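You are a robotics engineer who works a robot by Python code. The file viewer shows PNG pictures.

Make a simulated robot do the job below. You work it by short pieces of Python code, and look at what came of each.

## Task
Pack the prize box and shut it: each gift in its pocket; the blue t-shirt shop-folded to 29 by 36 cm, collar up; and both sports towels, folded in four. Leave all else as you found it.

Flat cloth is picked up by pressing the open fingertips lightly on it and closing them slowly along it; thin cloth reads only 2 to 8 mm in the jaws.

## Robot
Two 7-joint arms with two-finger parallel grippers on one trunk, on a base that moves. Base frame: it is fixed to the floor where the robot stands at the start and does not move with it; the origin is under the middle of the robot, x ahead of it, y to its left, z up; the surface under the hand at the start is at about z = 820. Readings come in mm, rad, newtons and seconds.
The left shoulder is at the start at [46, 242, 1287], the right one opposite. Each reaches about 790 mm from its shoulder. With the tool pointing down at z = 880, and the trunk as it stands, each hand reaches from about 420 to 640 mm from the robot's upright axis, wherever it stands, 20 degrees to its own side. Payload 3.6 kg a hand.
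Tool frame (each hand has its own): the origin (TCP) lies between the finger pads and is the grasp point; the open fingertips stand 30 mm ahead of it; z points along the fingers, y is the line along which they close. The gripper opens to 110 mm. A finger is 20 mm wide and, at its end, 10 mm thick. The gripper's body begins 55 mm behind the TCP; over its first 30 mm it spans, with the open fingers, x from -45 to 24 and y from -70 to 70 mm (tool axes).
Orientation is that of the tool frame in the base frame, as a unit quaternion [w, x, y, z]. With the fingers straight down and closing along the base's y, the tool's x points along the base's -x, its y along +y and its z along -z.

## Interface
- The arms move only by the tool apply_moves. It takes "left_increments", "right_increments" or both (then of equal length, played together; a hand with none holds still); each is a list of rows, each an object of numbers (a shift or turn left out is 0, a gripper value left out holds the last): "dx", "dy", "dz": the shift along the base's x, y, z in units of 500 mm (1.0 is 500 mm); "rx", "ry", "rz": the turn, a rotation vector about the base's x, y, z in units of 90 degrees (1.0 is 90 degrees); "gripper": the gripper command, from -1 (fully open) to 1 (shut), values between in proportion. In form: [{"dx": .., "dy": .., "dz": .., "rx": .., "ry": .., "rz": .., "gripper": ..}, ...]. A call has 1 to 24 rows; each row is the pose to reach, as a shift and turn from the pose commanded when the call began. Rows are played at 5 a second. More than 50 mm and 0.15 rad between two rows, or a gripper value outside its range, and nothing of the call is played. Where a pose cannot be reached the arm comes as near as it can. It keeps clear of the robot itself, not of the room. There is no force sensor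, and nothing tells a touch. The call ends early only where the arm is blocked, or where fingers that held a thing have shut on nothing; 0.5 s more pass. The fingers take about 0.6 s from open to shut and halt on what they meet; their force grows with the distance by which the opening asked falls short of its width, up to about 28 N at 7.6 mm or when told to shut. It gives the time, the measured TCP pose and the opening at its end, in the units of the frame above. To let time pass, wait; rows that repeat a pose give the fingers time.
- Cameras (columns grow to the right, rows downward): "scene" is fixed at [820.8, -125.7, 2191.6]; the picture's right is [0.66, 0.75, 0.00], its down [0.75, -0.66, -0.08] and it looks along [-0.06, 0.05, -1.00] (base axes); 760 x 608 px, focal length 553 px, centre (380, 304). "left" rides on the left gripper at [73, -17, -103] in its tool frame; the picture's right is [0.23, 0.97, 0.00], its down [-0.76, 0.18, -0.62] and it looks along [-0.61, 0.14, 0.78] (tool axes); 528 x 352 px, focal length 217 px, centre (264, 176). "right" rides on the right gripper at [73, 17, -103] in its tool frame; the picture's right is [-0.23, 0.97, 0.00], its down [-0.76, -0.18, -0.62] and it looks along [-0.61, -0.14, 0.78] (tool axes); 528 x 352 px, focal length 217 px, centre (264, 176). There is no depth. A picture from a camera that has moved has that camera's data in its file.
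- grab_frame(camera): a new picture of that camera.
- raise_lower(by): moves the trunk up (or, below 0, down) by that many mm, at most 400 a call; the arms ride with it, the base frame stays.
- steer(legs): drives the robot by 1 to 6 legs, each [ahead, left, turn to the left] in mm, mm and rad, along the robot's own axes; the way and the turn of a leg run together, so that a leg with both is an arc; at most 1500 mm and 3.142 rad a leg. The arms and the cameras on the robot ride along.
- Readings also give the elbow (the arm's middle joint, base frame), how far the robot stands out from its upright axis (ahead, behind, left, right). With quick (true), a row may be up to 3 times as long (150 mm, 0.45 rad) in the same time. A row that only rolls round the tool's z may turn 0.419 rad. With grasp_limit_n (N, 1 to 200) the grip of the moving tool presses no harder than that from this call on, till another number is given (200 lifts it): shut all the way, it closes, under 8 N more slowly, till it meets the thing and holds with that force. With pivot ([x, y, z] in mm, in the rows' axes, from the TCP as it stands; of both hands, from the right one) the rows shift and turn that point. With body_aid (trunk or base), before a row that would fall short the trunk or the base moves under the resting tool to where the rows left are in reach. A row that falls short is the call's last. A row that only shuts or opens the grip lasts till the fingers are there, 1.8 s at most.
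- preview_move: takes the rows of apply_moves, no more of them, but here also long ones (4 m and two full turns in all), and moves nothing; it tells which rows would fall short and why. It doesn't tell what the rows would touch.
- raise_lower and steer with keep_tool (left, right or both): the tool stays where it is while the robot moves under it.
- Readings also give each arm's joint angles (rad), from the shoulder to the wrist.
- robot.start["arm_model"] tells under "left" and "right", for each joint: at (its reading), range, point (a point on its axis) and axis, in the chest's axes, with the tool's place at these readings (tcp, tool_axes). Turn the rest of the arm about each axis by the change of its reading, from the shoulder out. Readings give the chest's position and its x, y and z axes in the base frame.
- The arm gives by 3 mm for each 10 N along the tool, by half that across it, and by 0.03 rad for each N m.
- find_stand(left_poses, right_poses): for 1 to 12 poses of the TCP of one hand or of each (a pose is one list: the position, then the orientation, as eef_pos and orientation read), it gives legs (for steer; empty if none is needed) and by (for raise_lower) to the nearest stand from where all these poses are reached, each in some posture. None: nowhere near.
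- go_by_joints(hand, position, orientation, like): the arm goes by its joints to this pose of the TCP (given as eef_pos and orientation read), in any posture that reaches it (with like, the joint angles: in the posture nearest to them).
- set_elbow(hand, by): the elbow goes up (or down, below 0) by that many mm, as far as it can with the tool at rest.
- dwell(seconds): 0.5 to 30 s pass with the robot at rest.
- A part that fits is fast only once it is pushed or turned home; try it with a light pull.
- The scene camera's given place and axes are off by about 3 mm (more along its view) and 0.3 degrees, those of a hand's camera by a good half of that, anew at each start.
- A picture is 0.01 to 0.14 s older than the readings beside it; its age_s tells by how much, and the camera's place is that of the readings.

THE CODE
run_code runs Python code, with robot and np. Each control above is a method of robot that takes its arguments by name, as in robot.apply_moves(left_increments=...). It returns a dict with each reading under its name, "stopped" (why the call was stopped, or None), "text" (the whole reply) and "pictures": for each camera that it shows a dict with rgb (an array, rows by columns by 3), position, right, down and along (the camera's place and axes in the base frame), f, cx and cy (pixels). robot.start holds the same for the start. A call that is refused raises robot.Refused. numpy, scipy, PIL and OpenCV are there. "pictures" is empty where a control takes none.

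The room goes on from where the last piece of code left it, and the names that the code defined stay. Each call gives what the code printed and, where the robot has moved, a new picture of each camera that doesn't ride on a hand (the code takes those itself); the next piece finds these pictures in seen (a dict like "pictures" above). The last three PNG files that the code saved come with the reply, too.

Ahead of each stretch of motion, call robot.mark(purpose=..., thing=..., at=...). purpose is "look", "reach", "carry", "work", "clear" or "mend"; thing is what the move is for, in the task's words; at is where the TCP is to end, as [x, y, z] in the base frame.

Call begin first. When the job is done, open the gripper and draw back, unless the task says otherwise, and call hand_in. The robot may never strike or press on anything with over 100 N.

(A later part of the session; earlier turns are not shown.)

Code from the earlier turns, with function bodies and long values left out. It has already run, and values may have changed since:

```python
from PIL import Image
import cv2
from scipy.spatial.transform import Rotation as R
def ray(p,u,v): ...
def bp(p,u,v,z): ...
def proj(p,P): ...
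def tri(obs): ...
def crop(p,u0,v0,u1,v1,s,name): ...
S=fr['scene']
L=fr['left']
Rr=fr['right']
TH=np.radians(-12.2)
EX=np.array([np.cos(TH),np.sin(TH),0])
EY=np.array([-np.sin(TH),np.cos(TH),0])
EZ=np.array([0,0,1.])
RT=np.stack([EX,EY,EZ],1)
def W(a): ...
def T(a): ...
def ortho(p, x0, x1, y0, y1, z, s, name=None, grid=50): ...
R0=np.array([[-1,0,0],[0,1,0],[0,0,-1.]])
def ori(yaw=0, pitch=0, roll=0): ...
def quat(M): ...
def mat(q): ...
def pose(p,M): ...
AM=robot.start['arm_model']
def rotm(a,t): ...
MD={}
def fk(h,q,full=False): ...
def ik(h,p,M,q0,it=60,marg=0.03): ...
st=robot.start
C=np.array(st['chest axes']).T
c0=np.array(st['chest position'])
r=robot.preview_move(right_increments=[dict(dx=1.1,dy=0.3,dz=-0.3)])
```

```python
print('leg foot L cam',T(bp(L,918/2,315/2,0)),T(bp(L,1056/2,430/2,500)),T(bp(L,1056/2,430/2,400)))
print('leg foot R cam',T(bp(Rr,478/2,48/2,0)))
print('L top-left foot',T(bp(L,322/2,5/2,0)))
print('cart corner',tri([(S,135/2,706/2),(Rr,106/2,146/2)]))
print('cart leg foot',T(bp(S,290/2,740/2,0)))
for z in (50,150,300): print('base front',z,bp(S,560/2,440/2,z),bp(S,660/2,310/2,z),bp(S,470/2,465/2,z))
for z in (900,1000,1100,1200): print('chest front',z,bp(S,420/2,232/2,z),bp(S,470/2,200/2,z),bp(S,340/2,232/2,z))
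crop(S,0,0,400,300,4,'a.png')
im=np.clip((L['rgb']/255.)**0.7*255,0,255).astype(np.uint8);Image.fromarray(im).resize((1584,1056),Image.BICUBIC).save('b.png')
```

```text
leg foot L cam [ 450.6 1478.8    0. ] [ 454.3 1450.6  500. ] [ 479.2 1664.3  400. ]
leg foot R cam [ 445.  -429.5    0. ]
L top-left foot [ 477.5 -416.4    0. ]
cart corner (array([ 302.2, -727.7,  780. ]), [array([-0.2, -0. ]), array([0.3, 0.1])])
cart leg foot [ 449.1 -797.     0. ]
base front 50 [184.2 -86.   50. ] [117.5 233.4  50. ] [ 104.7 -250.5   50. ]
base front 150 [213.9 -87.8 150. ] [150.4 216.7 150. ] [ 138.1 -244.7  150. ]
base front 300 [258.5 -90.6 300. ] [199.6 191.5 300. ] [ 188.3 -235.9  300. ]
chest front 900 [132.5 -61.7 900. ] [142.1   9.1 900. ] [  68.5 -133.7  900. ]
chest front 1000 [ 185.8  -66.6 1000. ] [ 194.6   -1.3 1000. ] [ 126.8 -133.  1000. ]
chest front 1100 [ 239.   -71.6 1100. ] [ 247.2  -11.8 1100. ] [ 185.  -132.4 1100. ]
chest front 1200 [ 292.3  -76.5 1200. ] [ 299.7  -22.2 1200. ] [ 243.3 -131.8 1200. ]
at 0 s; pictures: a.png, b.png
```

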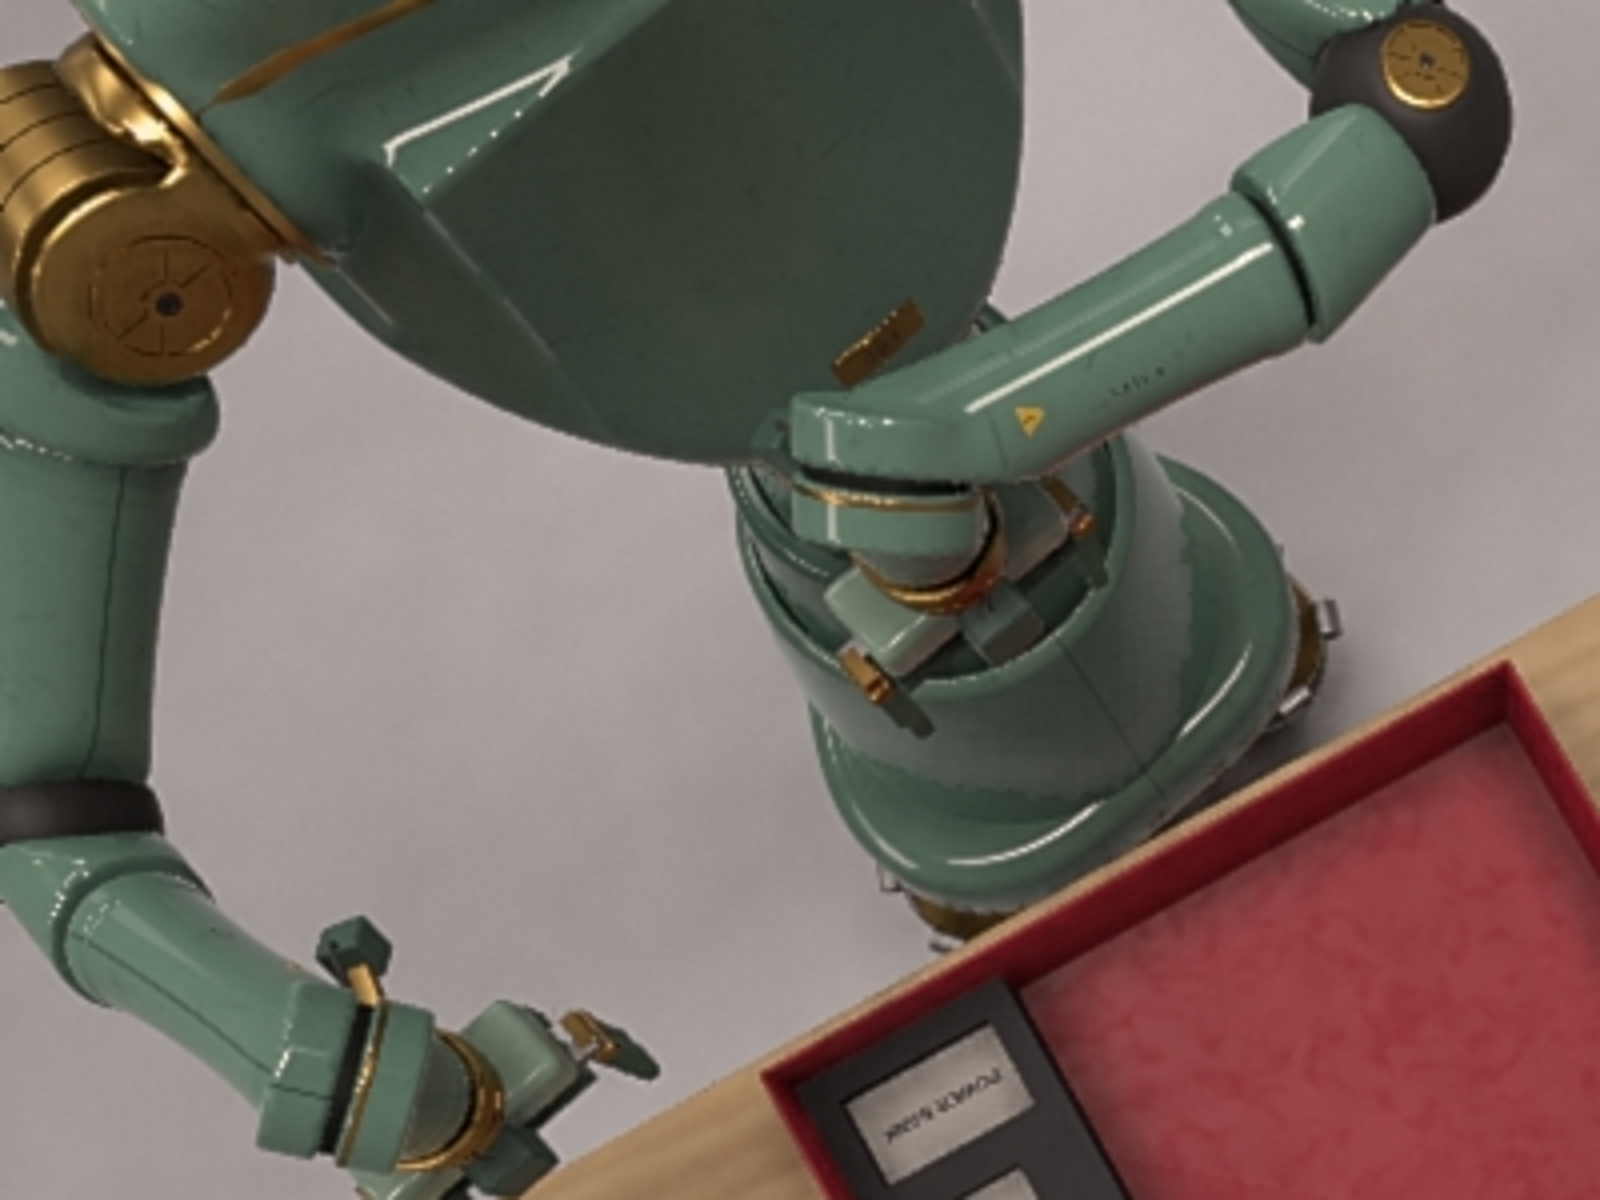

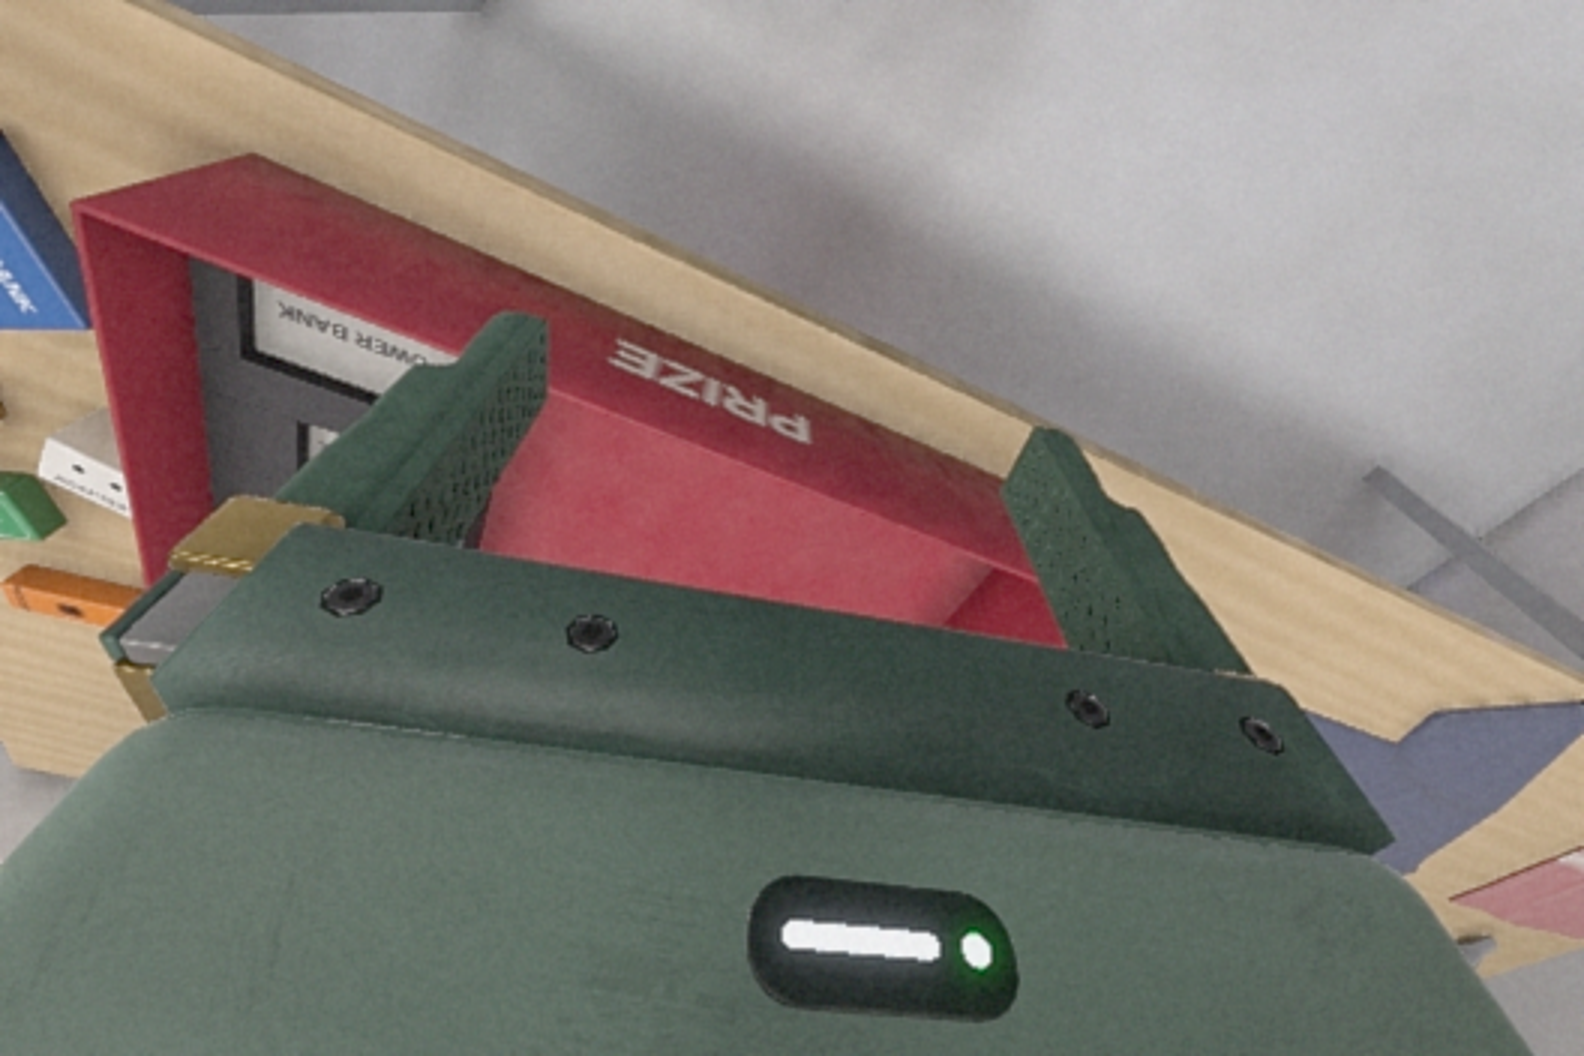

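```python
rng=np.random.default_rng(0)
def chest_guess(X,Y,dz,head=0):
    # crude guess until measured
    cx=26.5+np.interp(-dz,[0,250,400],[0,85,150]);pit=np.radians(4.1+np.interp(-dz,[0,250,400],[0,12,20]))
    Rb=RT@R.from_euler('z',head,degrees=True).as_matrix()
    return W([X,Y,0])+Rb@np.array([cx,0,1288+dz]),Rb@R.from_euler('y',pit).as_matrix()
def sols(h,p,M,ch,n=80):
    c,Cm=ch;pl=Cm.T@(p-c);Ml=Cm.T@M;out=[]
    for i in range(n):
        q,ep,er=ik(h,pl,Ml,rng.uniform(MD[h]['rg'][:,0],MD[h]['rg'][:,1]))
        if ep<1 and er<0.005:
            el=T(c+Cm@fk(h,q,True)[2][3]);out.append((q,el))
    return out
np.set_printoptions(precision=2,suppress=True,linewidth=200)
for yaw in (0,90,-90):
  print('yaw',yaw)
  o=sols('right',W([660,-300,870]),ori(yaw),chest_guess(150,-40,-150),150)
  o=[x for x in o if x[1][1]<-270]
  o.sort(key=lambda x:(np.sign(x[0][5]),np.sign(x[0][4]),x[1][2]))
  for q,el in o[::3]: print(q,el.round())
```

```text
yaw 0
[ 0.88  0.58 -0.53  1.79  2.16 -2.83  1.92] [ 436. -441.  943.]
[ 0.88  0.58 -0.53  1.79  2.16 -2.83  1.92] [ 436. -441.  943.]
[ 0.93  0.65 -0.63  1.79  2.07 -2.64  1.8 ] [ 438. -456.  958.]
[ 1.25  0.85 -1.12  1.79  1.97 -2.09  1.56] [ 450. -498. 1034.]
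[ 1.77  0.88 -1.81  1.79  1.99 -1.6   1.39] [ 467. -505. 1127.]
[-1.12  2.33  0.98  1.79  2.04 -1.35  1.29] [ 476. -491. 1177.]
[ 2.07  0.78 -2.23  1.79  2.06 -1.29  1.27] [ 478. -486. 1188.]
[ 2.21  0.68 -2.46  1.79  2.13 -1.1   1.17] [ 486. -463. 1224.]
[-0.9   2.49  0.63  1.79  2.15 -1.06  1.14] [ 488. -457. 1232.]
[-0.86  2.54  0.56  1.79  2.19 -0.99  1.1 ] [ 490. -446. 1243.]
[ 1.29  0.86 -1.16  1.79 -2.56  2.05 -2.97] [ 451. -500. 1041.]
[ 1.43  0.89 -1.36  1.79 -2.4   1.9  -2.87] [ 456. -505. 1068.]
[ 1.61  0.9  -1.6   1.79 -2.23  1.74 -2.77] [ 462. -507. 1100.]
[-1.12  2.33  0.98  1.79 -1.86  1.35 -2.61] [ 476. -491. 1177.]
[ 2.16  0.73 -2.36  1.79 -1.7   1.18 -2.58] [ 483. -474. 1208.]
[ 2.26  0.63 -2.54  1.79 -1.52  1.03 -2.57] [ 489. -453. 1236.]
[-0.86  2.54  0.56  1.79 -1.48  0.99 -2.57] [ 490. -446. 1243.]
[-0.86  2.54  0.56  1.79 -1.48  0.99 -2.57] [ 490. -446. 1243.]
[ 0.89  0.59 -0.54  1.79  2.8   2.81  2.55] [ 436. -443.  944.]
[ 0.89  0.6  -0.55  1.79  2.82  2.79  2.57] [ 437. -444.  945.]
yaw 90
[ 0.88  0.58 -0.53  1.79  2.16 -2.83  0.35] [ 436. -441.  943.]
[ 0.89  0.6  -0.56  1.79  2.13 -2.77  0.31] [ 437. -445.  947.]
[ 0.94  0.65 -0.63  1.79  2.06 -2.63  0.22] [ 439. -457.  959.]
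[ 1.04  0.74 -0.8   1.79  2.   -2.39  0.11] [ 443. -477.  987.]
[ 1.1   0.78 -0.89  1.79  1.98 -2.29  0.07] [ 445. -484. 1001.]
[ 1.42  0.88 -1.34  1.79  1.97 -1.92 -0.07] [ 455. -505. 1065.]
[-1.12  2.33  0.98  1.79  2.04 -1.35 -0.28] [ 476. -491. 1177.]
[-1.06  2.36  0.89  1.79  2.06 -1.28 -0.31] [ 479. -484. 1191.]
[ 2.21  0.68 -2.46  1.79  2.13 -1.1  -0.4 ] [ 486. -463. 1224.]
[ 2.26  0.64 -2.53  1.79  2.17 -1.03 -0.44] [ 488. -453. 1236.]
[-0.87  2.52  0.59  1.79  2.18 -1.01 -0.46] [ 489. -450. 1239.]
[-0.86  2.54  0.56  1.79  2.19 -0.99 -0.47] [ 490. -446. 1243.]
[ 1.1   0.78 -0.9   1.79 -2.83  2.29  1.54] [ 445. -484. 1001.]
[ 1.11  0.78 -0.91  1.79 -2.82  2.28  1.55] [ 445. -485. 1003.]
[ 1.14  0.8  -0.95  1.79 -2.76  2.24  1.59] [ 446. -488. 1010.]
[ 1.23  0.84 -1.08  1.79 -2.63  2.12  1.69] [ 449. -496. 1029.]
[ 1.42  0.88 -1.34  1.79 -2.41  1.92  1.84] [ 456. -505. 1066.]
[ 1.62  0.9  -1.61  1.79 -2.23  1.73  1.95] [ 462. -507. 1102.]
[-1.12  2.33  0.98  1.79 -1.86  1.35  2.1 ] [ 476. -491. 1177.]
[ 2.21  0.69 -2.45  1.79 -1.62  1.11  2.14] [ 485. -465. 1222.]
[ 2.26  0.63 -2.54  1.79 -1.52  1.03  2.14] [ 489. -453. 1236.]
[-0.86  2.54  0.56  1.79 -1.48  0.99  2.14] [ 490. -446. 1243.]
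[-0.86  2.54  0.56  1.79 -1.48  0.99  2.14] [ 490. -446. 1243.]
[-0.86  2.54  0.56  1.79 -1.48  0.99  2.14] [ 490. -446. 1243.]
[ 0.89  0.59 -0.55  1.79  2.81  2.8   0.99] [ 437. -443.  945.]
[ 0.89  0.6  -0.55  1.79  2.83  2.78  1.01] [ 437. -444.  946.]
yaw -90
[ 0.88  0.58 -0.53  1.79  2.16 -2.83 -2.8 ] [ 436. -441.  943.]
[ 0.89  0.59 -0.55  1.79  2.14 -2.8  -2.82] [ 437. -443.  945.]
[ 0.96  0.68 -0.68  1.79  2.04 -2.56 -2.96] [ 440. -462.  966.]
[ 0.97  0.69 -0.7   1.79  2.03 -2.53 -2.97] [ 440. -465.  970.]
[ 1.74  0.89 -1.77  1.79  1.99 -1.63  2.97] [ 466. -505. 1122.]
[ 1.95  0.84 -2.06  1.79  2.03 -1.42  2.89] [ 474. -496. 1163.]
[ 2.09  0.77 -2.26  1.79  2.07 -1.27  2.83] [ 479. -483. 1193.]
[-0.93  2.46  0.69  1.79  2.13 -1.11  2.75] [ 486. -465. 1222.]
[ 2.26  0.63 -2.53  1.79  2.17 -1.03  2.7 ] [ 489. -453. 1236.]
[-0.86  2.54  0.56  1.79  2.19 -0.99  2.67] [ 490. -446. 1243.]
[-0.86  2.54  0.56  1.79  2.19 -0.99  2.67] [ 490. -446. 1243.]
[-0.86  2.54  0.56  1.79  2.19 -0.99  2.67] [ 490. -446. 1243.]
[-0.86  2.54  0.56  1.79  2.19 -0.99  2.67] [ 490. -446. 1243.]
[-0.86  2.54  0.56  1.79  2.19 -0.99  2.67] [ 490. -446. 1243.]
[ 1.1   0.78 -0.89  1.79 -2.83  2.3  -1.61] [ 445. -484. 1001.]
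[ 1.11  0.79 -0.91  1.79 -2.81  2.27 -1.59] [ 445. -486. 1004.]
[ 1.25  0.85 -1.12  1.79 -2.59  2.09 -1.43] [ 450. -498. 1034.]
[ 1.45  0.89 -1.39  1.79 -2.38  1.88 -1.28] [ 457. -506. 1072.]
[ 1.72  0.89 -1.74  1.79 -2.14  1.64 -1.15] [ 465. -506. 1119.]
[ 1.84  0.87 -1.91  1.79 -2.03  1.53 -1.1 ] [ 469. -502. 1141.]
[-1.12  2.33  0.98  1.79 -1.86  1.35 -1.04] [ 476. -491. 1177.]
[ 2.14  0.74 -2.33  1.79 -1.72  1.21 -1.01] [ 482. -477. 1204.]
[ 2.21  0.68 -2.45  1.79 -1.61  1.11 -1.  ] [ 486. -464. 1222.]
[ 2.26  0.63 -2.54  1.79 -1.52  1.03 -1.  ] [ 489. -453. 1236.]
[-0.86  2.54  0.56  1.79 -1.48  0.99 -1.  ] [ 490. -446. 1243.]
[-0.86  2.54  0.56  1.79 -1.48  0.99 -1.  ] [ 490. -446. 1243.]
[-0.86  2.54  0.56  1.79 -1.48  0.99 -1.  ] [ 490. -446. 1243.]
[-0.86  2.54  0.56  1.79 -1.48  0.99 -1.  ] [ 490. -446. 1243.]
[-0.86  2.54  0.56  1.79 -1.48  0.99 -1.  ] [ 490. -446. 1243.]
[ 0.89  0.59 -0.54  1.79  2.8   2.8  -2.16] [ 436. -443.  945.]
[ 0.89  0.6  -0.55  1.79  2.83  2.78 -2.13] [ 437. -445.  946.]
at 0 s; pictures: none, as the robot has not moved
```

```python
np.set_printoptions(precision=1,suppress=True,linewidth=200)
sc=lambda u,v:(S,140+u/6,240+v/6)
rc=lambda u,v:(Rr,180+u/5,60+v/5)
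lc=lambda u,v:(L,u/6,30+v/6)
def tt(n,*o):
    X,e=tri(o);print(n,T(X),e);return T(X)
tt('pbA',sc(90,517),rc(184,318));tt('pbB',sc(172,410),rc(352,241));tt('pbC',sc(359,548),rc(495,498),lc(172,478));tt('pbD',sc(280,659),rc(345,561))
tt('pbC LR',rc(495,498),lc(172,478))
tt('adp dot1',sc(434,744),rc(478,739),lc(157,756));tt('adp dot2',sc(481,735),rc(528,750),lc(232,793))
tt('adp dot1 LR',rc(478,739),lc(157,756));tt('adp dot2 LR',rc(528,750),lc(232,793))
tt('adp corner',sc(385,727),rc(437,702),lc(95,695))
tt('rim corner LR',rc(912,198),lc(140,228))
tt('bottom corner LR',rc(772,62),lc(503,125))
tt('torch button',sc(555,1180),lc(140,1040))
tt('pocket floor far right',sc(497,338),lc(512,520))
tt('pocket floor far left',sc(714,215),rc(1203,412))
tt('cube pocket floor far right',sc(645,470),rc(884,624))
tt('cube corner',sc(148,870),rc(126,717));tt('cube corner2',sc(232,790),rc(243,697))
def onz(o,z): return T(bp(o[0],o[1],o[2],z))
for z in (820,824,828): print(z,onz(lc(512,520),z),onz(sc(497,338),z))
for z in (832,836,840,844): print(z,onz(lc(480,537),z))
for z in (816,820,824): print('pb bottom',z,onz(rc(358,208),z),onz(rc(196,290),z))
for z in (840,845,850): print('pb top',z,onz(rc(352,241),z),onz(rc(184,318),z),onz(rc(495,498),z),onz(rc(345,561),z))
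```

```text
pbA [ 511.6 -400.8  838. ] [array([ 0.6, -0.4]), array([-1. ,  0.3])]
pbB [ 489.3 -350.1  840.3] [array([ 0.7, -0.7]), array([-1.5,  0.7])]
pbC [ 576.5 -309.1  841.7] [array([ 0.8, -0.9]), array([-1.6,  0.4]), array([-0.1,  0.3])]
pbD [ 601.1 -359.1  841.6] [array([ 0.5, -0.4]), array([-0.9,  0.3])]
pbC LR [ 573.7 -306.7  844.4] [array([-0. , -0.1]), array([-0. ,  0.1])]
adp dot1 [ 665.3 -313.8  863. ] [array([ 1.1, -0.4]), array([-0.8, -1. ]), array([-1.7,  0.8])]
adp dot2 [ 671.3 -295.4  863.4] [array([ 1.2, -0.5]), array([-0.9, -1. ]), array([-1.8,  0.8])]
adp dot1 LR [ 665.8 -312.5  862.3] [array([-0.1, -1.1]), array([-0.5,  1.1])]
adp dot2 LR [ 671.8 -294.   862.7] [array([-0.1, -1.1]), array([-0.5,  1.1])]
adp corner [ 649.6 -328.3  860.2] [array([ 1.2, -0.4]), array([-0.7, -0.6]), array([-1.8,  0.3])]
rim corner LR [ 448.8 -233.4  927.9] [array([0. , 0.1]), array([-0. , -0.1])]
bottom corner LR [ 448.5 -233.8  824.8] [array([ 0., -0.]), array([-0.,  0.])]
torch button [ 840.  -359.2  844.5] [array([ 0.8, -0.1]), array([-1.1, -0.3])]
pocket floor far right [ 534.4 -216.6  860.2] [array([ 1. , -0.1]), array([-1.8, -0.8])]
pocket floor far left [ 532.8 -115.   874. ] [array([ 0.3, -1.4]), array([-2.5,  1.6])]
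cube pocket floor far right [ 609.3 -185.9  873.9] [array([ 0.9, -1.7]), array([-2.6,  1.3])]
cube corner [ 653.  -439.1  862.4] [array([-0.,  0.]), array([0., 0.])]
cube corner2 [ 641.8 -394.9  864.8] [array([-0.1,  0.1]), array([ 0.2, -0.1])]
820 [ 565.6 -238.1  820. ] [ 524.5 -227.   820. ]
824 [ 562.6 -235.7  824. ] [ 525.4 -226.2  824. ]
828 [ 559.5 -233.3  828. ] [ 526.3 -225.4  828. ]
832 [ 566.3 -239.5  832. ]
836 [ 563.1 -237.   836. ]
840 [ 559.9 -234.5  840. ]
844 [ 556.7 -232.1  844. ]
pb bottom 816 [ 487.9 -347.2  816. ] [ 512.2 -399.2  816. ]
pb bottom 820 [ 486.4 -347.   820. ] [ 510.4 -398.4  820. ]
pb bottom 824 [ 485.  -346.7  824. ] [ 508.7 -397.5  824. ]
pb top 840 [ 488.5 -348.   840. ] [ 510.3 -398.8  840. ] [ 576.9 -306.3  840. ] [ 601.8 -357.7  840. ]
pb top 845 [ 486.5 -347.7  845. ] [ 507.9 -397.6  845. ] [ 573.5 -306.7  845. ] [ 597.9 -357.2  845. ]
pb top 850 [ 484.6 -347.4  850. ] [ 505.6 -396.4  850. ] [ 570.  -307.1  850. ] [ 594.  -356.7  850. ]
at 0 s; pictures: none, as the robot has not moved
```

```python
ST=dict(robot.start);CMD={}
def upd(r):
    for k,v in r.items():
        if k not in('pictures','text','stopped'): ST[k]=v
def sync(hs=('left','right')):
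    for h in hs: CMD[h]=[T(ST[h+'_eef_pos']),mat(ST[h+'_orientation'])]
sync();GR={'left':110.,'right':110.}
def chest(): return np.array(ST['chest position']),R.from_matrix(np.array(ST['chest axes']).T).as_matrix()
def status(r=None):
    if r is not None and r.get('stopped'): print('STOPPED',r['stopped']);print(r['text'])
    for h in('left','right'):
        print(h,'T',T(ST[h+'_eef_pos']),'err',T(ST[h+'_eef_pos'])-CMD[h][0],'rot %.3f'%np.linalg.norm(R.from_matrix(mat(ST[h+'_orientation'])@CMD[h][1].T).as_rotvec()),'open',ST[h+'_opening'],'q',' '.join('%.2f'%x for x in ST[h+'_joint angles']),'elb',T(ST[h+'_elbow']).round())
    b=ST['robot x, y, heading'];print('t',ST['t'],'base',T([b[0],b[1],0])[:2],'head %.1f'%np.degrees(b[2]-TH),'chest',T(ST['chest position']),'pitch %.1f'%np.degrees(np.arcsin(-ST['chest axes'][0][2])),ST['trunk travel left (down, up)'])
def K(p=None,M=None,g=None,v=45,n=None,w=0.14): return dict(p=None if p is None else np.array(p,float),M=M,g=g,v=v,n=n,w=w)
def plan(smooth=0,**hands):
    cur={h:[CMD[h][0].copy(),CMD[h][1].copy(),GR[h]] for h in hands};out={h:[] for h in hands}
    N=len(next(iter(hands.values())))
    for i in range(N):
        n=1;tg={}
        for h in hands:
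            k=hands[h][i];p=cur[h][0] if k['p'] is None else k['p'];M=cur[h][1] if k['M'] is None else k['M'];g=cur[h][2] if k['g'] is None else k['g']
            rv=R.from_matrix(M@cur[h][1].T).as_rotvec();tg[h]=(p,M,g,rv)
            n=max(n,int(np.ceil(np.linalg.norm(p-cur[h][0])/k['v']-1e-6)),int(np.ceil(np.linalg.norm(rv)/k['w']-1e-6)),k['n'] or 1)
        for h in hands:
            p,M,g,rv=tg[h]
            for j in range(1,n+1):
                s=j/n;out[h].append([cur[h][0]+(p-cur[h][0])*s,R.from_rotvec(rv*s).as_matrix()@cur[h][1],cur[h][2]+(g-cur[h][2])*s])
            cur[h]=[p,M,g]
    for h in hands:
        for _ in range(smooth):
            P=np.array([CMD[h][0]]+[o[0] for o in out[h]]);Q=P.copy();Q[1:-1]=(P[:-2]+2*P[1:-1]+P[2:])/4
            for o,q in zip(out[h],Q[1:]):o[0]=q
    return out
def rows(h,seq):
    o=[]
    for p,M,g in seq:
        d=W(p-CMD[h][0])/500;rv=R.from_matrix(M@CMD[h][1].T).as_rotvec()/(np.pi/2)
        o.append(dict(dx=float(d[0]),dy=float(d[1]),dz=float(d[2]),rx=float(rv[0]),ry=float(rv[1]),rz=float(rv[2]),gripper=float(np.clip(1-g/55,-1,1))))
    return o
def pv(pl):
    n=len(next(iter(pl.values())));idx=np.unique(np.round(np.linspace(0,n-1,min(n,24))).astype(int))
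    r=robot.preview_move(**{h+'_increments':rows(h,[pl[h][i] for i in idx]) for h in pl})
    ok='every row is in reach' in r['text'] and 'short' not in r['text']
    if not ok: print('PREVIEW',n,idx,r['text'])
    return ok
def run(pl,check=True,quiet=False,**kw):
    if check and not pv(pl): raise RuntimeError('preview')
    n=len(next(iter(pl.values())));nc=int(np.ceil(n/24));cuts=np.round(np.linspace(0,n,nc+1)).astype(int)
    for a,b in zip(cuts[:-1],cuts[1:]):
        r=robot.apply_moves(**{h+'_increments':rows(h,pl[h][a:b]) for h in pl},**kw);upd(r)
        for h in pl: CMD[h]=[pl[h][b-1][0].copy(),pl[h][b-1][1].copy()];GR[h]=pl[h][b-1][2]
        if r['stopped'] or 'short' in r['text']:
            print(r['text']);status();sync(list(pl));raise RuntimeError('stopped')
    if not quiet: status()
    return r
def mark(pu,th,p): robot.mark(purpose=pu,thing=th,at=[float(x) for x in W(p)])
PICS=[]
def snap(c,name=None,s=2,gam=1):
    p=robot.grab_frame(camera=c)['pictures'][c];p['cam']=c;p['t']=ST['t'];PICS.append(p)
    if name:
        a=np.clip((p['rgb']/255.)**gam*255,0,255).astype(np.uint8)
        Image.fromarray(a).resize((a.shape[1]*s,a.shape[0]*s),Image.BICUBIC).save(name)
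    return p
o=sols('right',W([542,-352,1000]),ori(25),chest(),60)
o=[x for x in o if x[0][5]<0 and x[0][4]>0 and x[0][0]>0]
o.sort(key=lambda x:x[1][2])
for q,el in o: print(np.array2string(q,precision=2),el.round())
pl=plan(left=[K([420,230,1090],ori(0))]);print(pv(pl))
```

```text
[ 0.56  0.62  0.04  1.53  1.86 -2.83  0.98] [ 276. -375. 1078.]
[ 0.56  0.62  0.04  1.53  1.86 -2.83  0.98] [ 276. -375. 1078.]
[ 0.87 -0.03  0.81  1.53  0.56 -2.76  0.04] [ 330. -186. 1083.]
[ 0.97 -0.12  0.97  1.53  0.17 -2.52 -0.28] [ 343. -160. 1105.]
[ 0.58  0.81 -0.18  1.53  1.82 -2.48  0.85] [ 271. -416. 1109.]
[ 0.76  1.06 -0.63  1.53  1.87 -2.05  0.73] [ 273. -458. 1173.]
[ 0.81  1.09 -0.72  1.53  1.88 -2.    0.71] [ 274. -462. 1183.]
[ 0.91  1.13 -0.87  1.53  1.9  -1.91  0.68] [ 277. -467. 1199.]
True
at 0 s; pictures: scene
```

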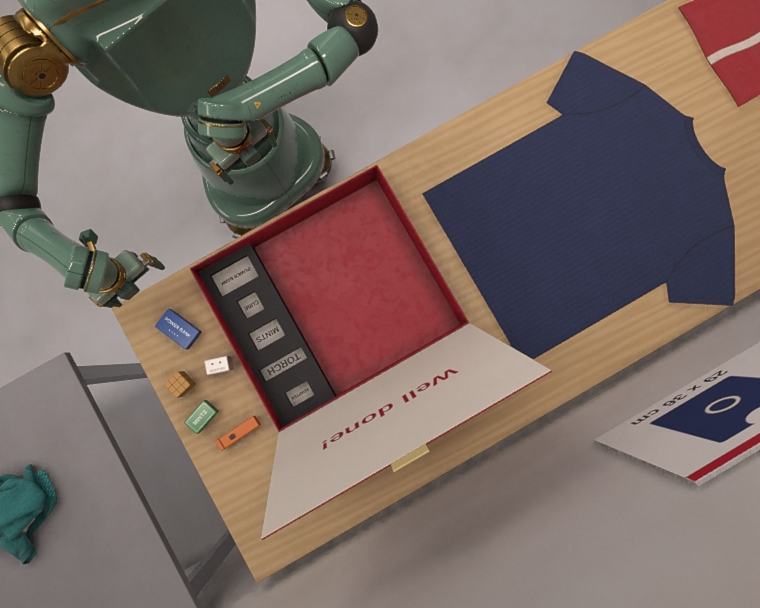

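```python
mark('clear','prize box',[420,230,1090])
run(pl)
mark('reach','power bank',[542,-352,1010])
r=robot.go_by_joints(hand='right',position=[float(x) for x in W([542,-352,1010])],orientation=quat(ori(25)),like=[0.8,1.08,-0.7,1.53,1.88,-2.0,0.71]);upd(r);print(r['text'])
CMD['right']=[np.array([542,-352,1010.]),ori(25)];status(r)
R1=snap('right','a.png',3);L1=snap('left','b.png',2)
```

```text
left T [ 419.8  229.7 1090.4] err [-0.2 -0.3  0.4] rot 0.006 open 109.9 q 1.36 0.55 -1.22 1.77 2.19 -2.27 1.76 elb [ 229.  441. 1219.]
right T [ 446.9 -329.3 1033.6] err [ 0.1 -0.3 -0.2] rot 0.000 open 109.9 q 0.27 0.88 0.05 2.01 2.85 2.88 2.20 elb [ 213. -449. 1100.]
t 1.9 base [-0.2 -1.6] head 12.1 chest [  25.9    5.  1288.2] pitch 4.1 [-402.0, 361.0]
t: 7.5
left_eef_pos: [459.6, 136.0, 1089.8]
left_orientation: [0.0, 0.108, 0.994, -0.002]
left_opening: 109.9
left_joint angles: [1.358, 0.552, -1.22, 1.766, 2.187, -2.269, 1.752]
left_elbow: [316.9, 382.2, 1219.1]
right_eef_pos: [455.7, -458.8, 1009.7]
right_orientation: [0.0, -0.112, 0.994, 0.0]
right_opening: 109.9
right_joint angles: [0.848, 1.11, -0.752, 1.541, 1.908, -2.004, 0.719]
right_elbow: [171.0, -511.8, 1191.0]
trunk travel left (down, up): [-402.0, 361.0]
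robot x, y, heading: [-0.5, -1.5, -0.002]
stands out: [520.0, 270.0, 450.0, 580.0]
chest position: [26.5, -0.2, 1288.7]
chest axes: [[0.9974, 0.0, -0.072], [0.0, 1.0, 0.0001], [0.072, -0.0001, 0.9974]]
left T [ 420.5  230.1 1089.8] err [ 0.5  0.1 -0.2] rot 0.005 open 109.9 q 1.36 0.55 -1.22 1.77 2.19 -2.27 1.75 elb [ 229.  441. 1219.]
right T [ 542.4 -352.1 1009.7] err [ 0.4 -0.1 -0.3] rot 0.001 open 109.9 q 0.85 1.11 -0.75 1.54 1.91 -2.00 0.72 elb [ 275. -464. 1191.]
t 7.5 base [-0.2 -1.6] head 12.1 chest [  25.9    5.4 1288.7] pitch 4.1 [-402.0, 361.0]
at 8 s; pictures: scene, a.png, b.png
```

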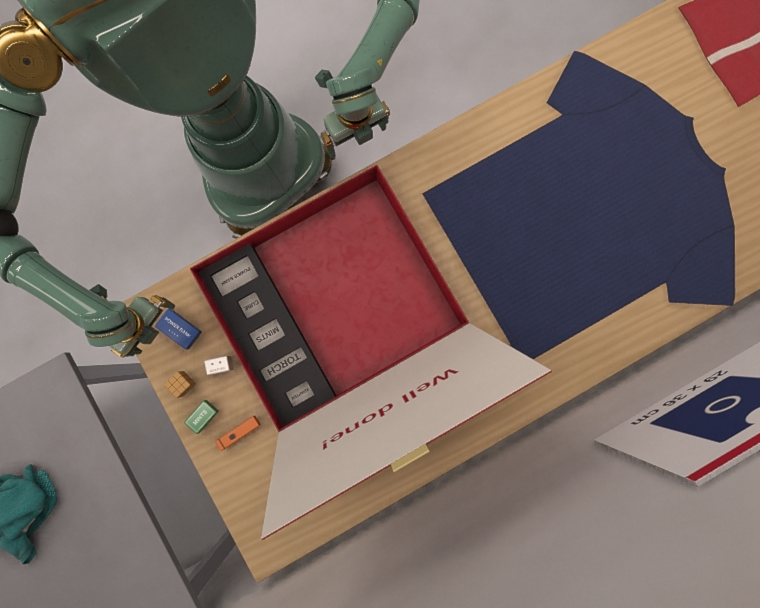

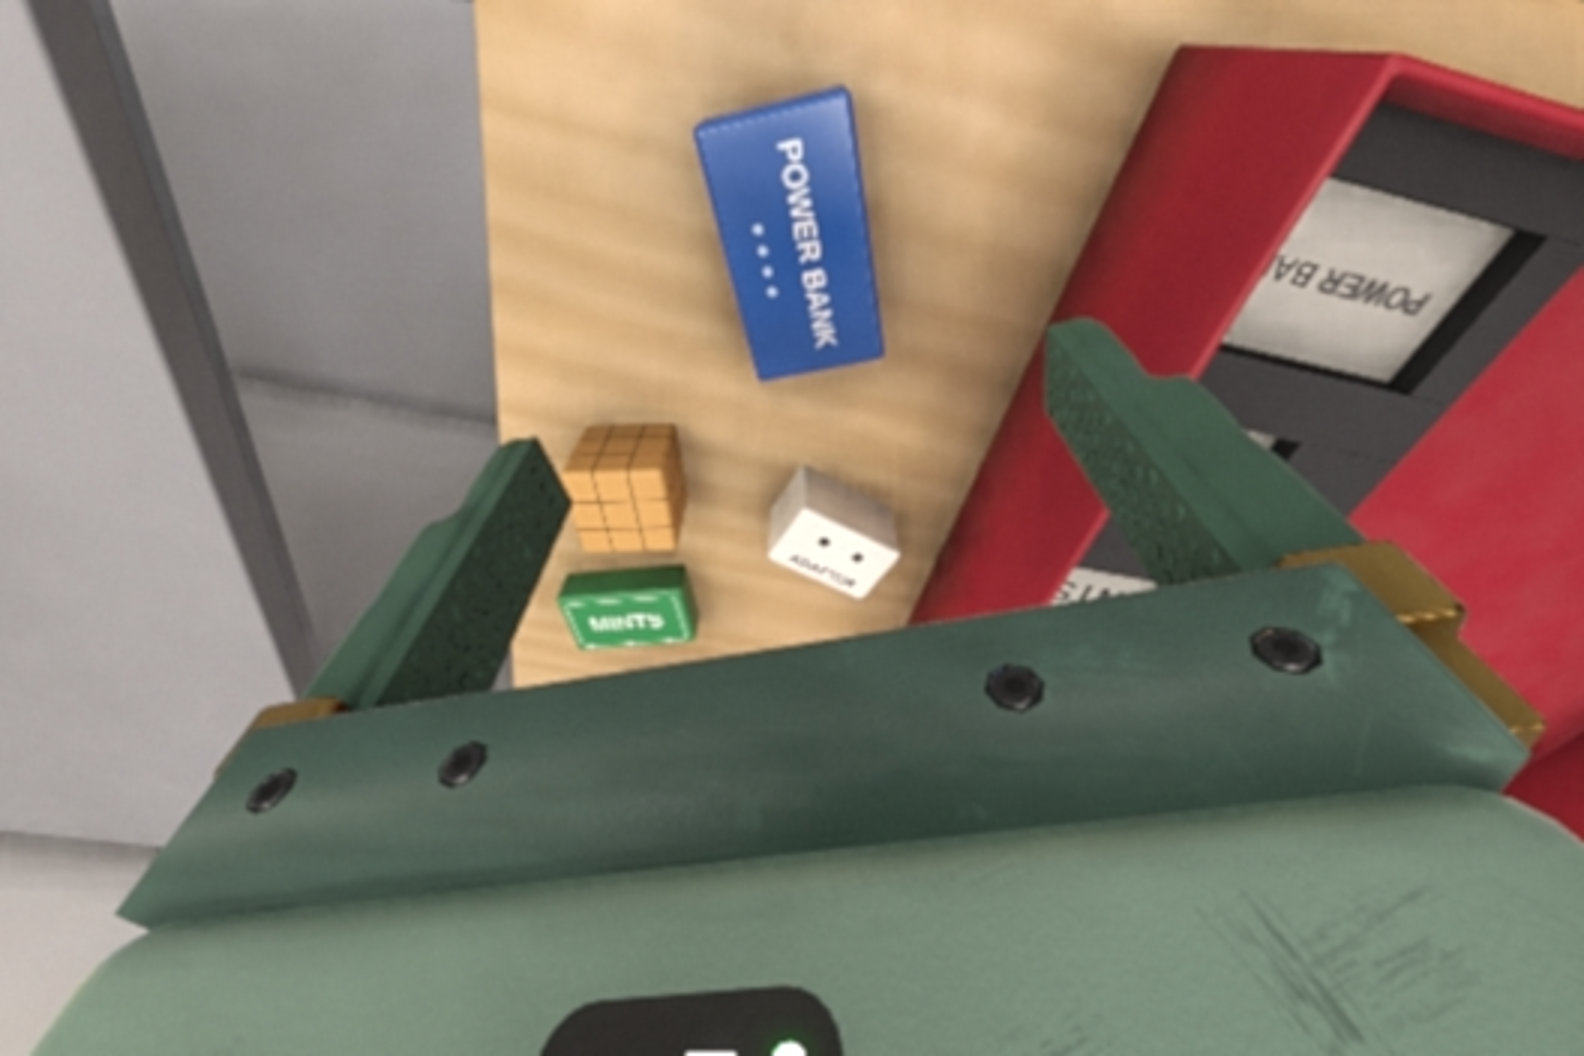

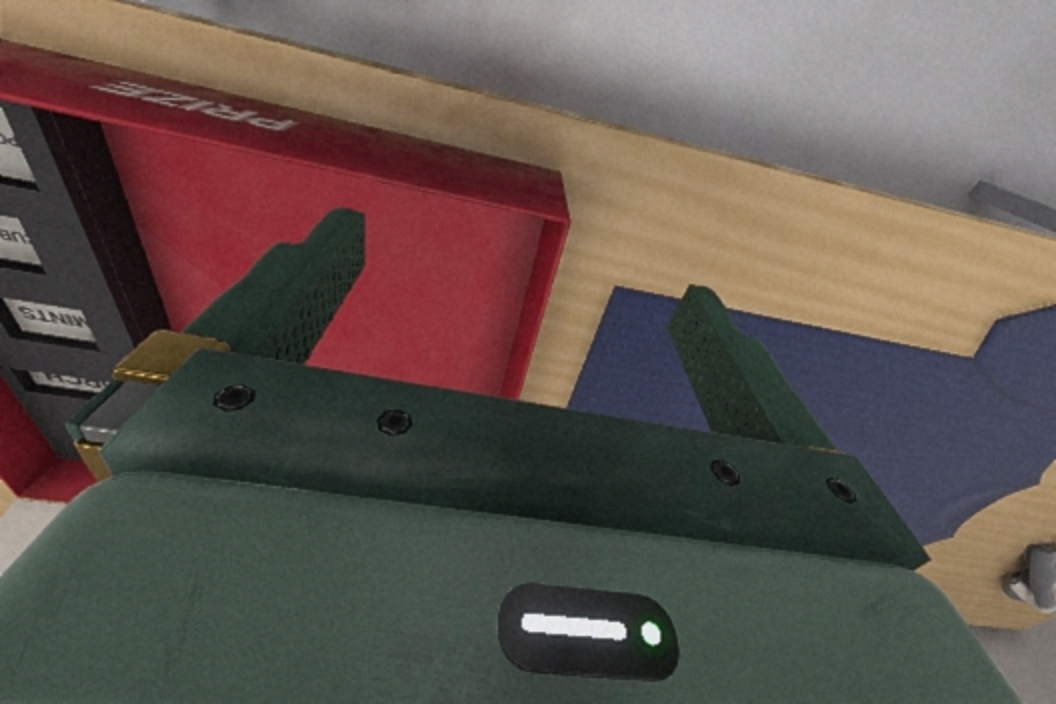

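```python
r1=lambda u,v:(R1,u/3,v/3)
tt('pbC',rc(495,498),lc(172,478),r1(885,358));tt('pbD',rc(345,561),r1(760,381));tt('pbA',rc(184,318),r1(694,128));tt('pbB',rc(352,241),r1(849,85))
tt('dot1',rc(478,739),lc(157,756),r1(824,542));tt('dot2',rc(528,750),lc(232,793),r1(857,557))
tt('rim',rc(912,198),lc(140,228),r1(1393,53));tt('bottom',rc(772,62),lc(503,125),r1(1180,45))
tt('pk floor far left',rc(1203,412),r1(1390,385),sc(714,215));tt('pk top far left',rc(1222,428),r1(1408,397))
tt('pk floor far left RR',rc(1203,412),r1(1390,385))
for z in (866,870,874,878,882): print(z,'floor',onz(r1(1390,385),z),onz(r1(1513,229),z),'top',onz(r1(1408,397),z),onz(r1(1548,237),z),'near top',onz(r1(1328,178),z))
for z in (843,845,847): print(z,[onz(r1(*a),z) for a in [(694,128),(849,85),(885,358),(760,381)]])
ortho(R1,440,700,-460,-280,845,4,'a.png',20)
ortho(R1,440,700,-260,-80,880,4,'b.png',20)
ortho(S,440,900,-260,-80,880,3,'c.png',20)
```

```text
pbC [ 574.8 -305.6  845.4] [array([0.6, 0.8]), array([0.4, 1.2]), array([-0.9, -2.7])]
pbD [ 600.  -356.1  843.6] [array([0.8, 0.4]), array([-0.9, -0.8])]
pbA [ 509.  -396.3  844. ] [array([1.1, 0.4]), array([-1.4, -1. ])]
pbB [ 485.1 -346.1  850.2] [array([0.9, 0.4]), array([-1.1, -1. ])]
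dot1 [ 666.1 -311.3  864.1] [array([ 0.6, -0.3]), array([-0.5,  2. ]), array([-0.8, -2.2])]
dot2 [ 671.9 -292.9  864.6] [array([ 0.6, -0.3]), array([-0.6,  1.9]), array([-0.8, -2.1])]
rim [ 448.8 -232.8  928.7] [array([1. , 0.5]), array([0.1, 0.4]), array([-1.1, -1.5])]
bottom [ 449.5 -232.8  825.4] [array([0.7, 0.8]), array([0.5, 1.1]), array([-0.6, -2.9])]
pk floor far left [ 533.5 -114.6  876.4] [array([-1.5,  2.9]), array([-1. , -1.7]), array([ 0.3, -1.4])]
pk top far left [ 536.6 -104.   876.3] [array([1.4, 1.3]), array([-1.4, -1.7])]
pk floor far left RR [ 536.5 -104.3  866.9] [array([1.2, 1.1]), array([-1.1, -1.4])]
866 floor [ 538.1 -100.5  866. ] [ 477.1 -104.2  866. ] top [541.2 -89.  866. ] [476.7 -89.5 866. ] near top [ 476.5 -180.1  866. ]
870 floor [ 537.  -104.9  870. ] [ 477.  -108.4  870. ] top [540.1 -93.5 870. ] [476.6 -94.  870. ] near top [ 476.4 -183.2  870. ]
874 floor [ 535.9 -109.2  874. ] [ 476.9 -112.7  874. ] top [538.9 -98.  874. ] [476.5 -98.5 874. ] near top [ 476.3 -186.2  874. ]
878 floor [ 534.8 -113.5  878. ] [ 476.7 -117.   878. ] top [ 537.8 -102.5  878. ] [ 476.4 -103.   878. ] near top [ 476.2 -189.3  878. ]
882 floor [ 533.7 -117.9  882. ] [ 476.6 -121.3  882. ] top [ 536.6 -107.   882. ] [ 476.3 -107.6  882. ] near top [ 476.1 -192.3  882. ]
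843 [array([ 509.8, -394.9,  843. ]), array([ 486.2, -344.2,  843. ]), array([ 579.1, -302.9,  843. ]), array([ 601.2, -354.7,  843. ])]
845 [array([ 509.5, -394.7,  845. ]), array([ 486. , -344.4,  845. ]), array([ 578.3, -303.4,  845. ]), array([ 600.2, -354.8,  845. ])]
847 [array([ 509.2, -394.5,  847. ]), array([ 485.9, -344.6,  847. ]), array([ 577.5, -303.9,  847. ]), array([ 599.2, -354.9,  847. ])]
at 8 s; pictures: a.png, b.png, c.png
```

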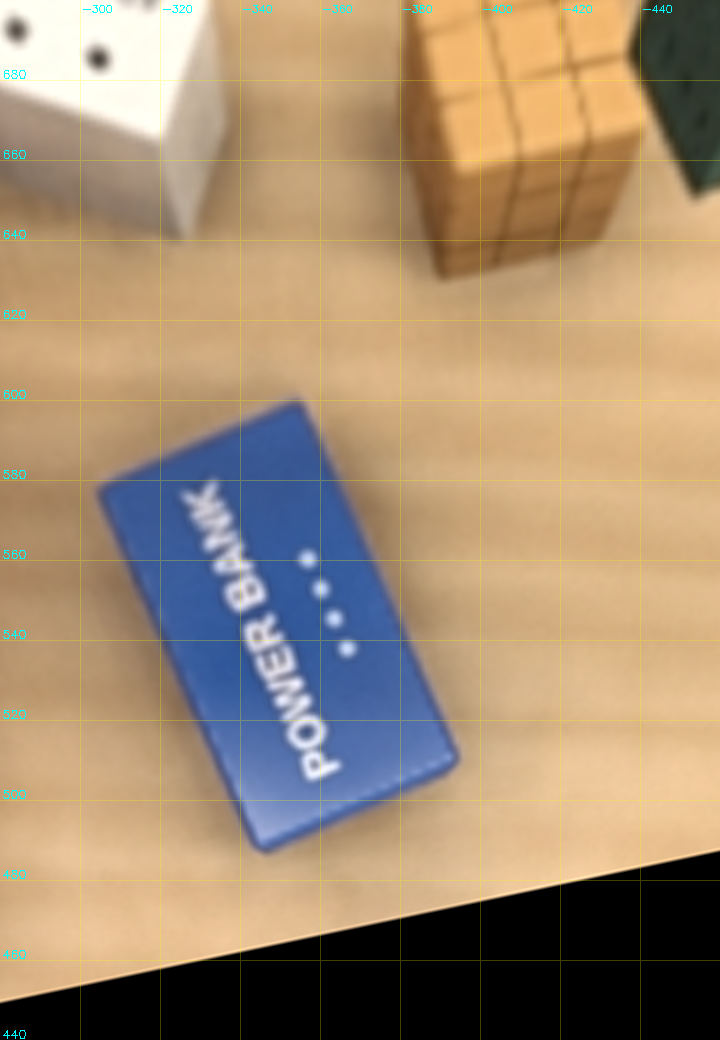

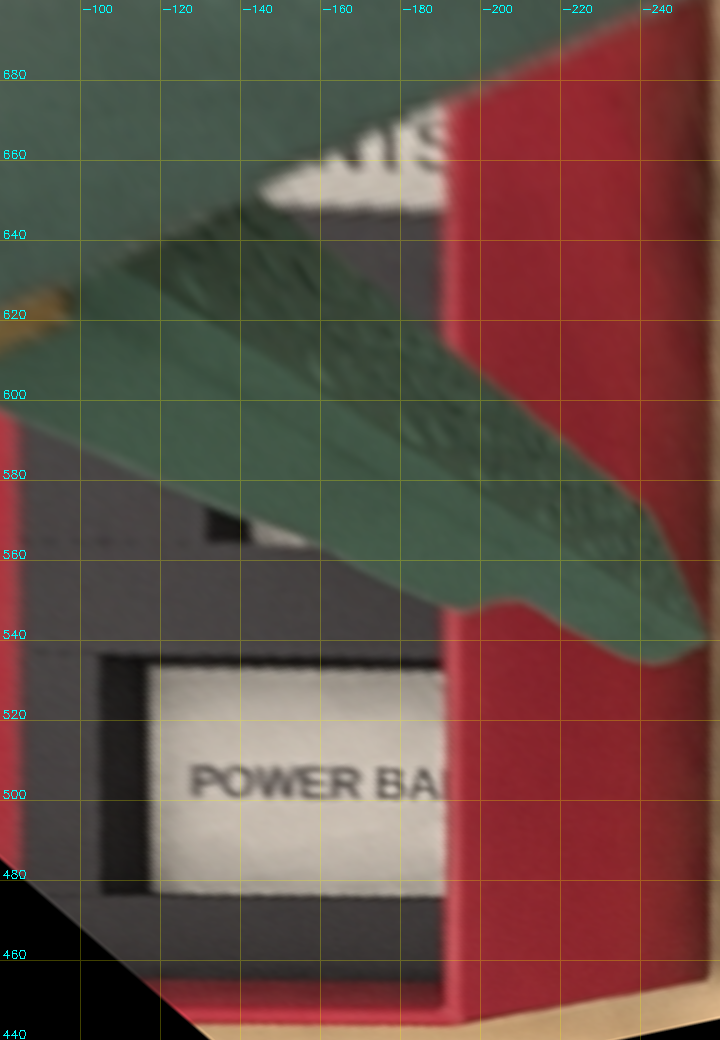

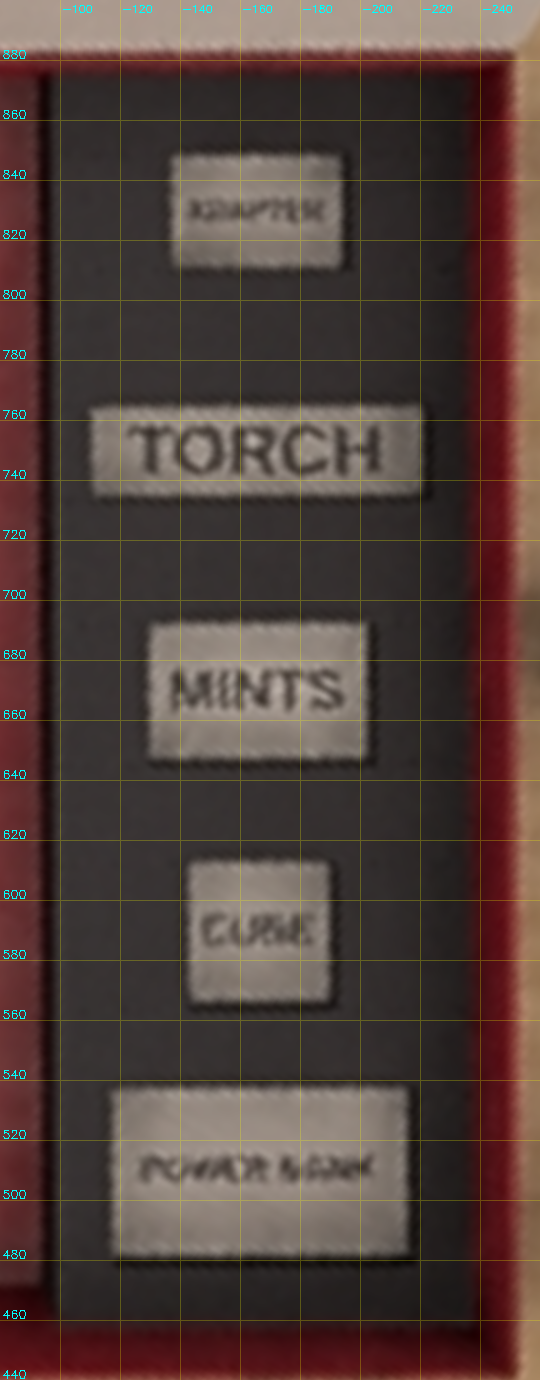

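```python
mark('reach','power bank',[543.5,-349.5,866])
run(plan(right=[K([543.5,-349.5,905],ori(24),80)]))
R2=snap('right','a.png',3)
```

```text
left T [ 420.3  230.1 1090. ] err [0.3 0.1 0. ] rot 0.006 open 109.9 q 1.36 0.55 -1.22 1.77 2.19 -2.27 1.75 elb [ 229.  441. 1219.]
right T [ 543.3 -349.6  904.9] err [-0.2 -0.1 -0.1] rot 0.005 open 79.9 q 0.69 0.98 -0.76 1.36 1.65 -1.73 0.53 elb [ 274. -442. 1145.]
t 8.7 base [-0.2 -1.6] head 12.1 chest [  25.6    5.4 1289. ] pitch 4.1 [-402.0, 361.0]
at 9 s; pictures: scene, a.png
```

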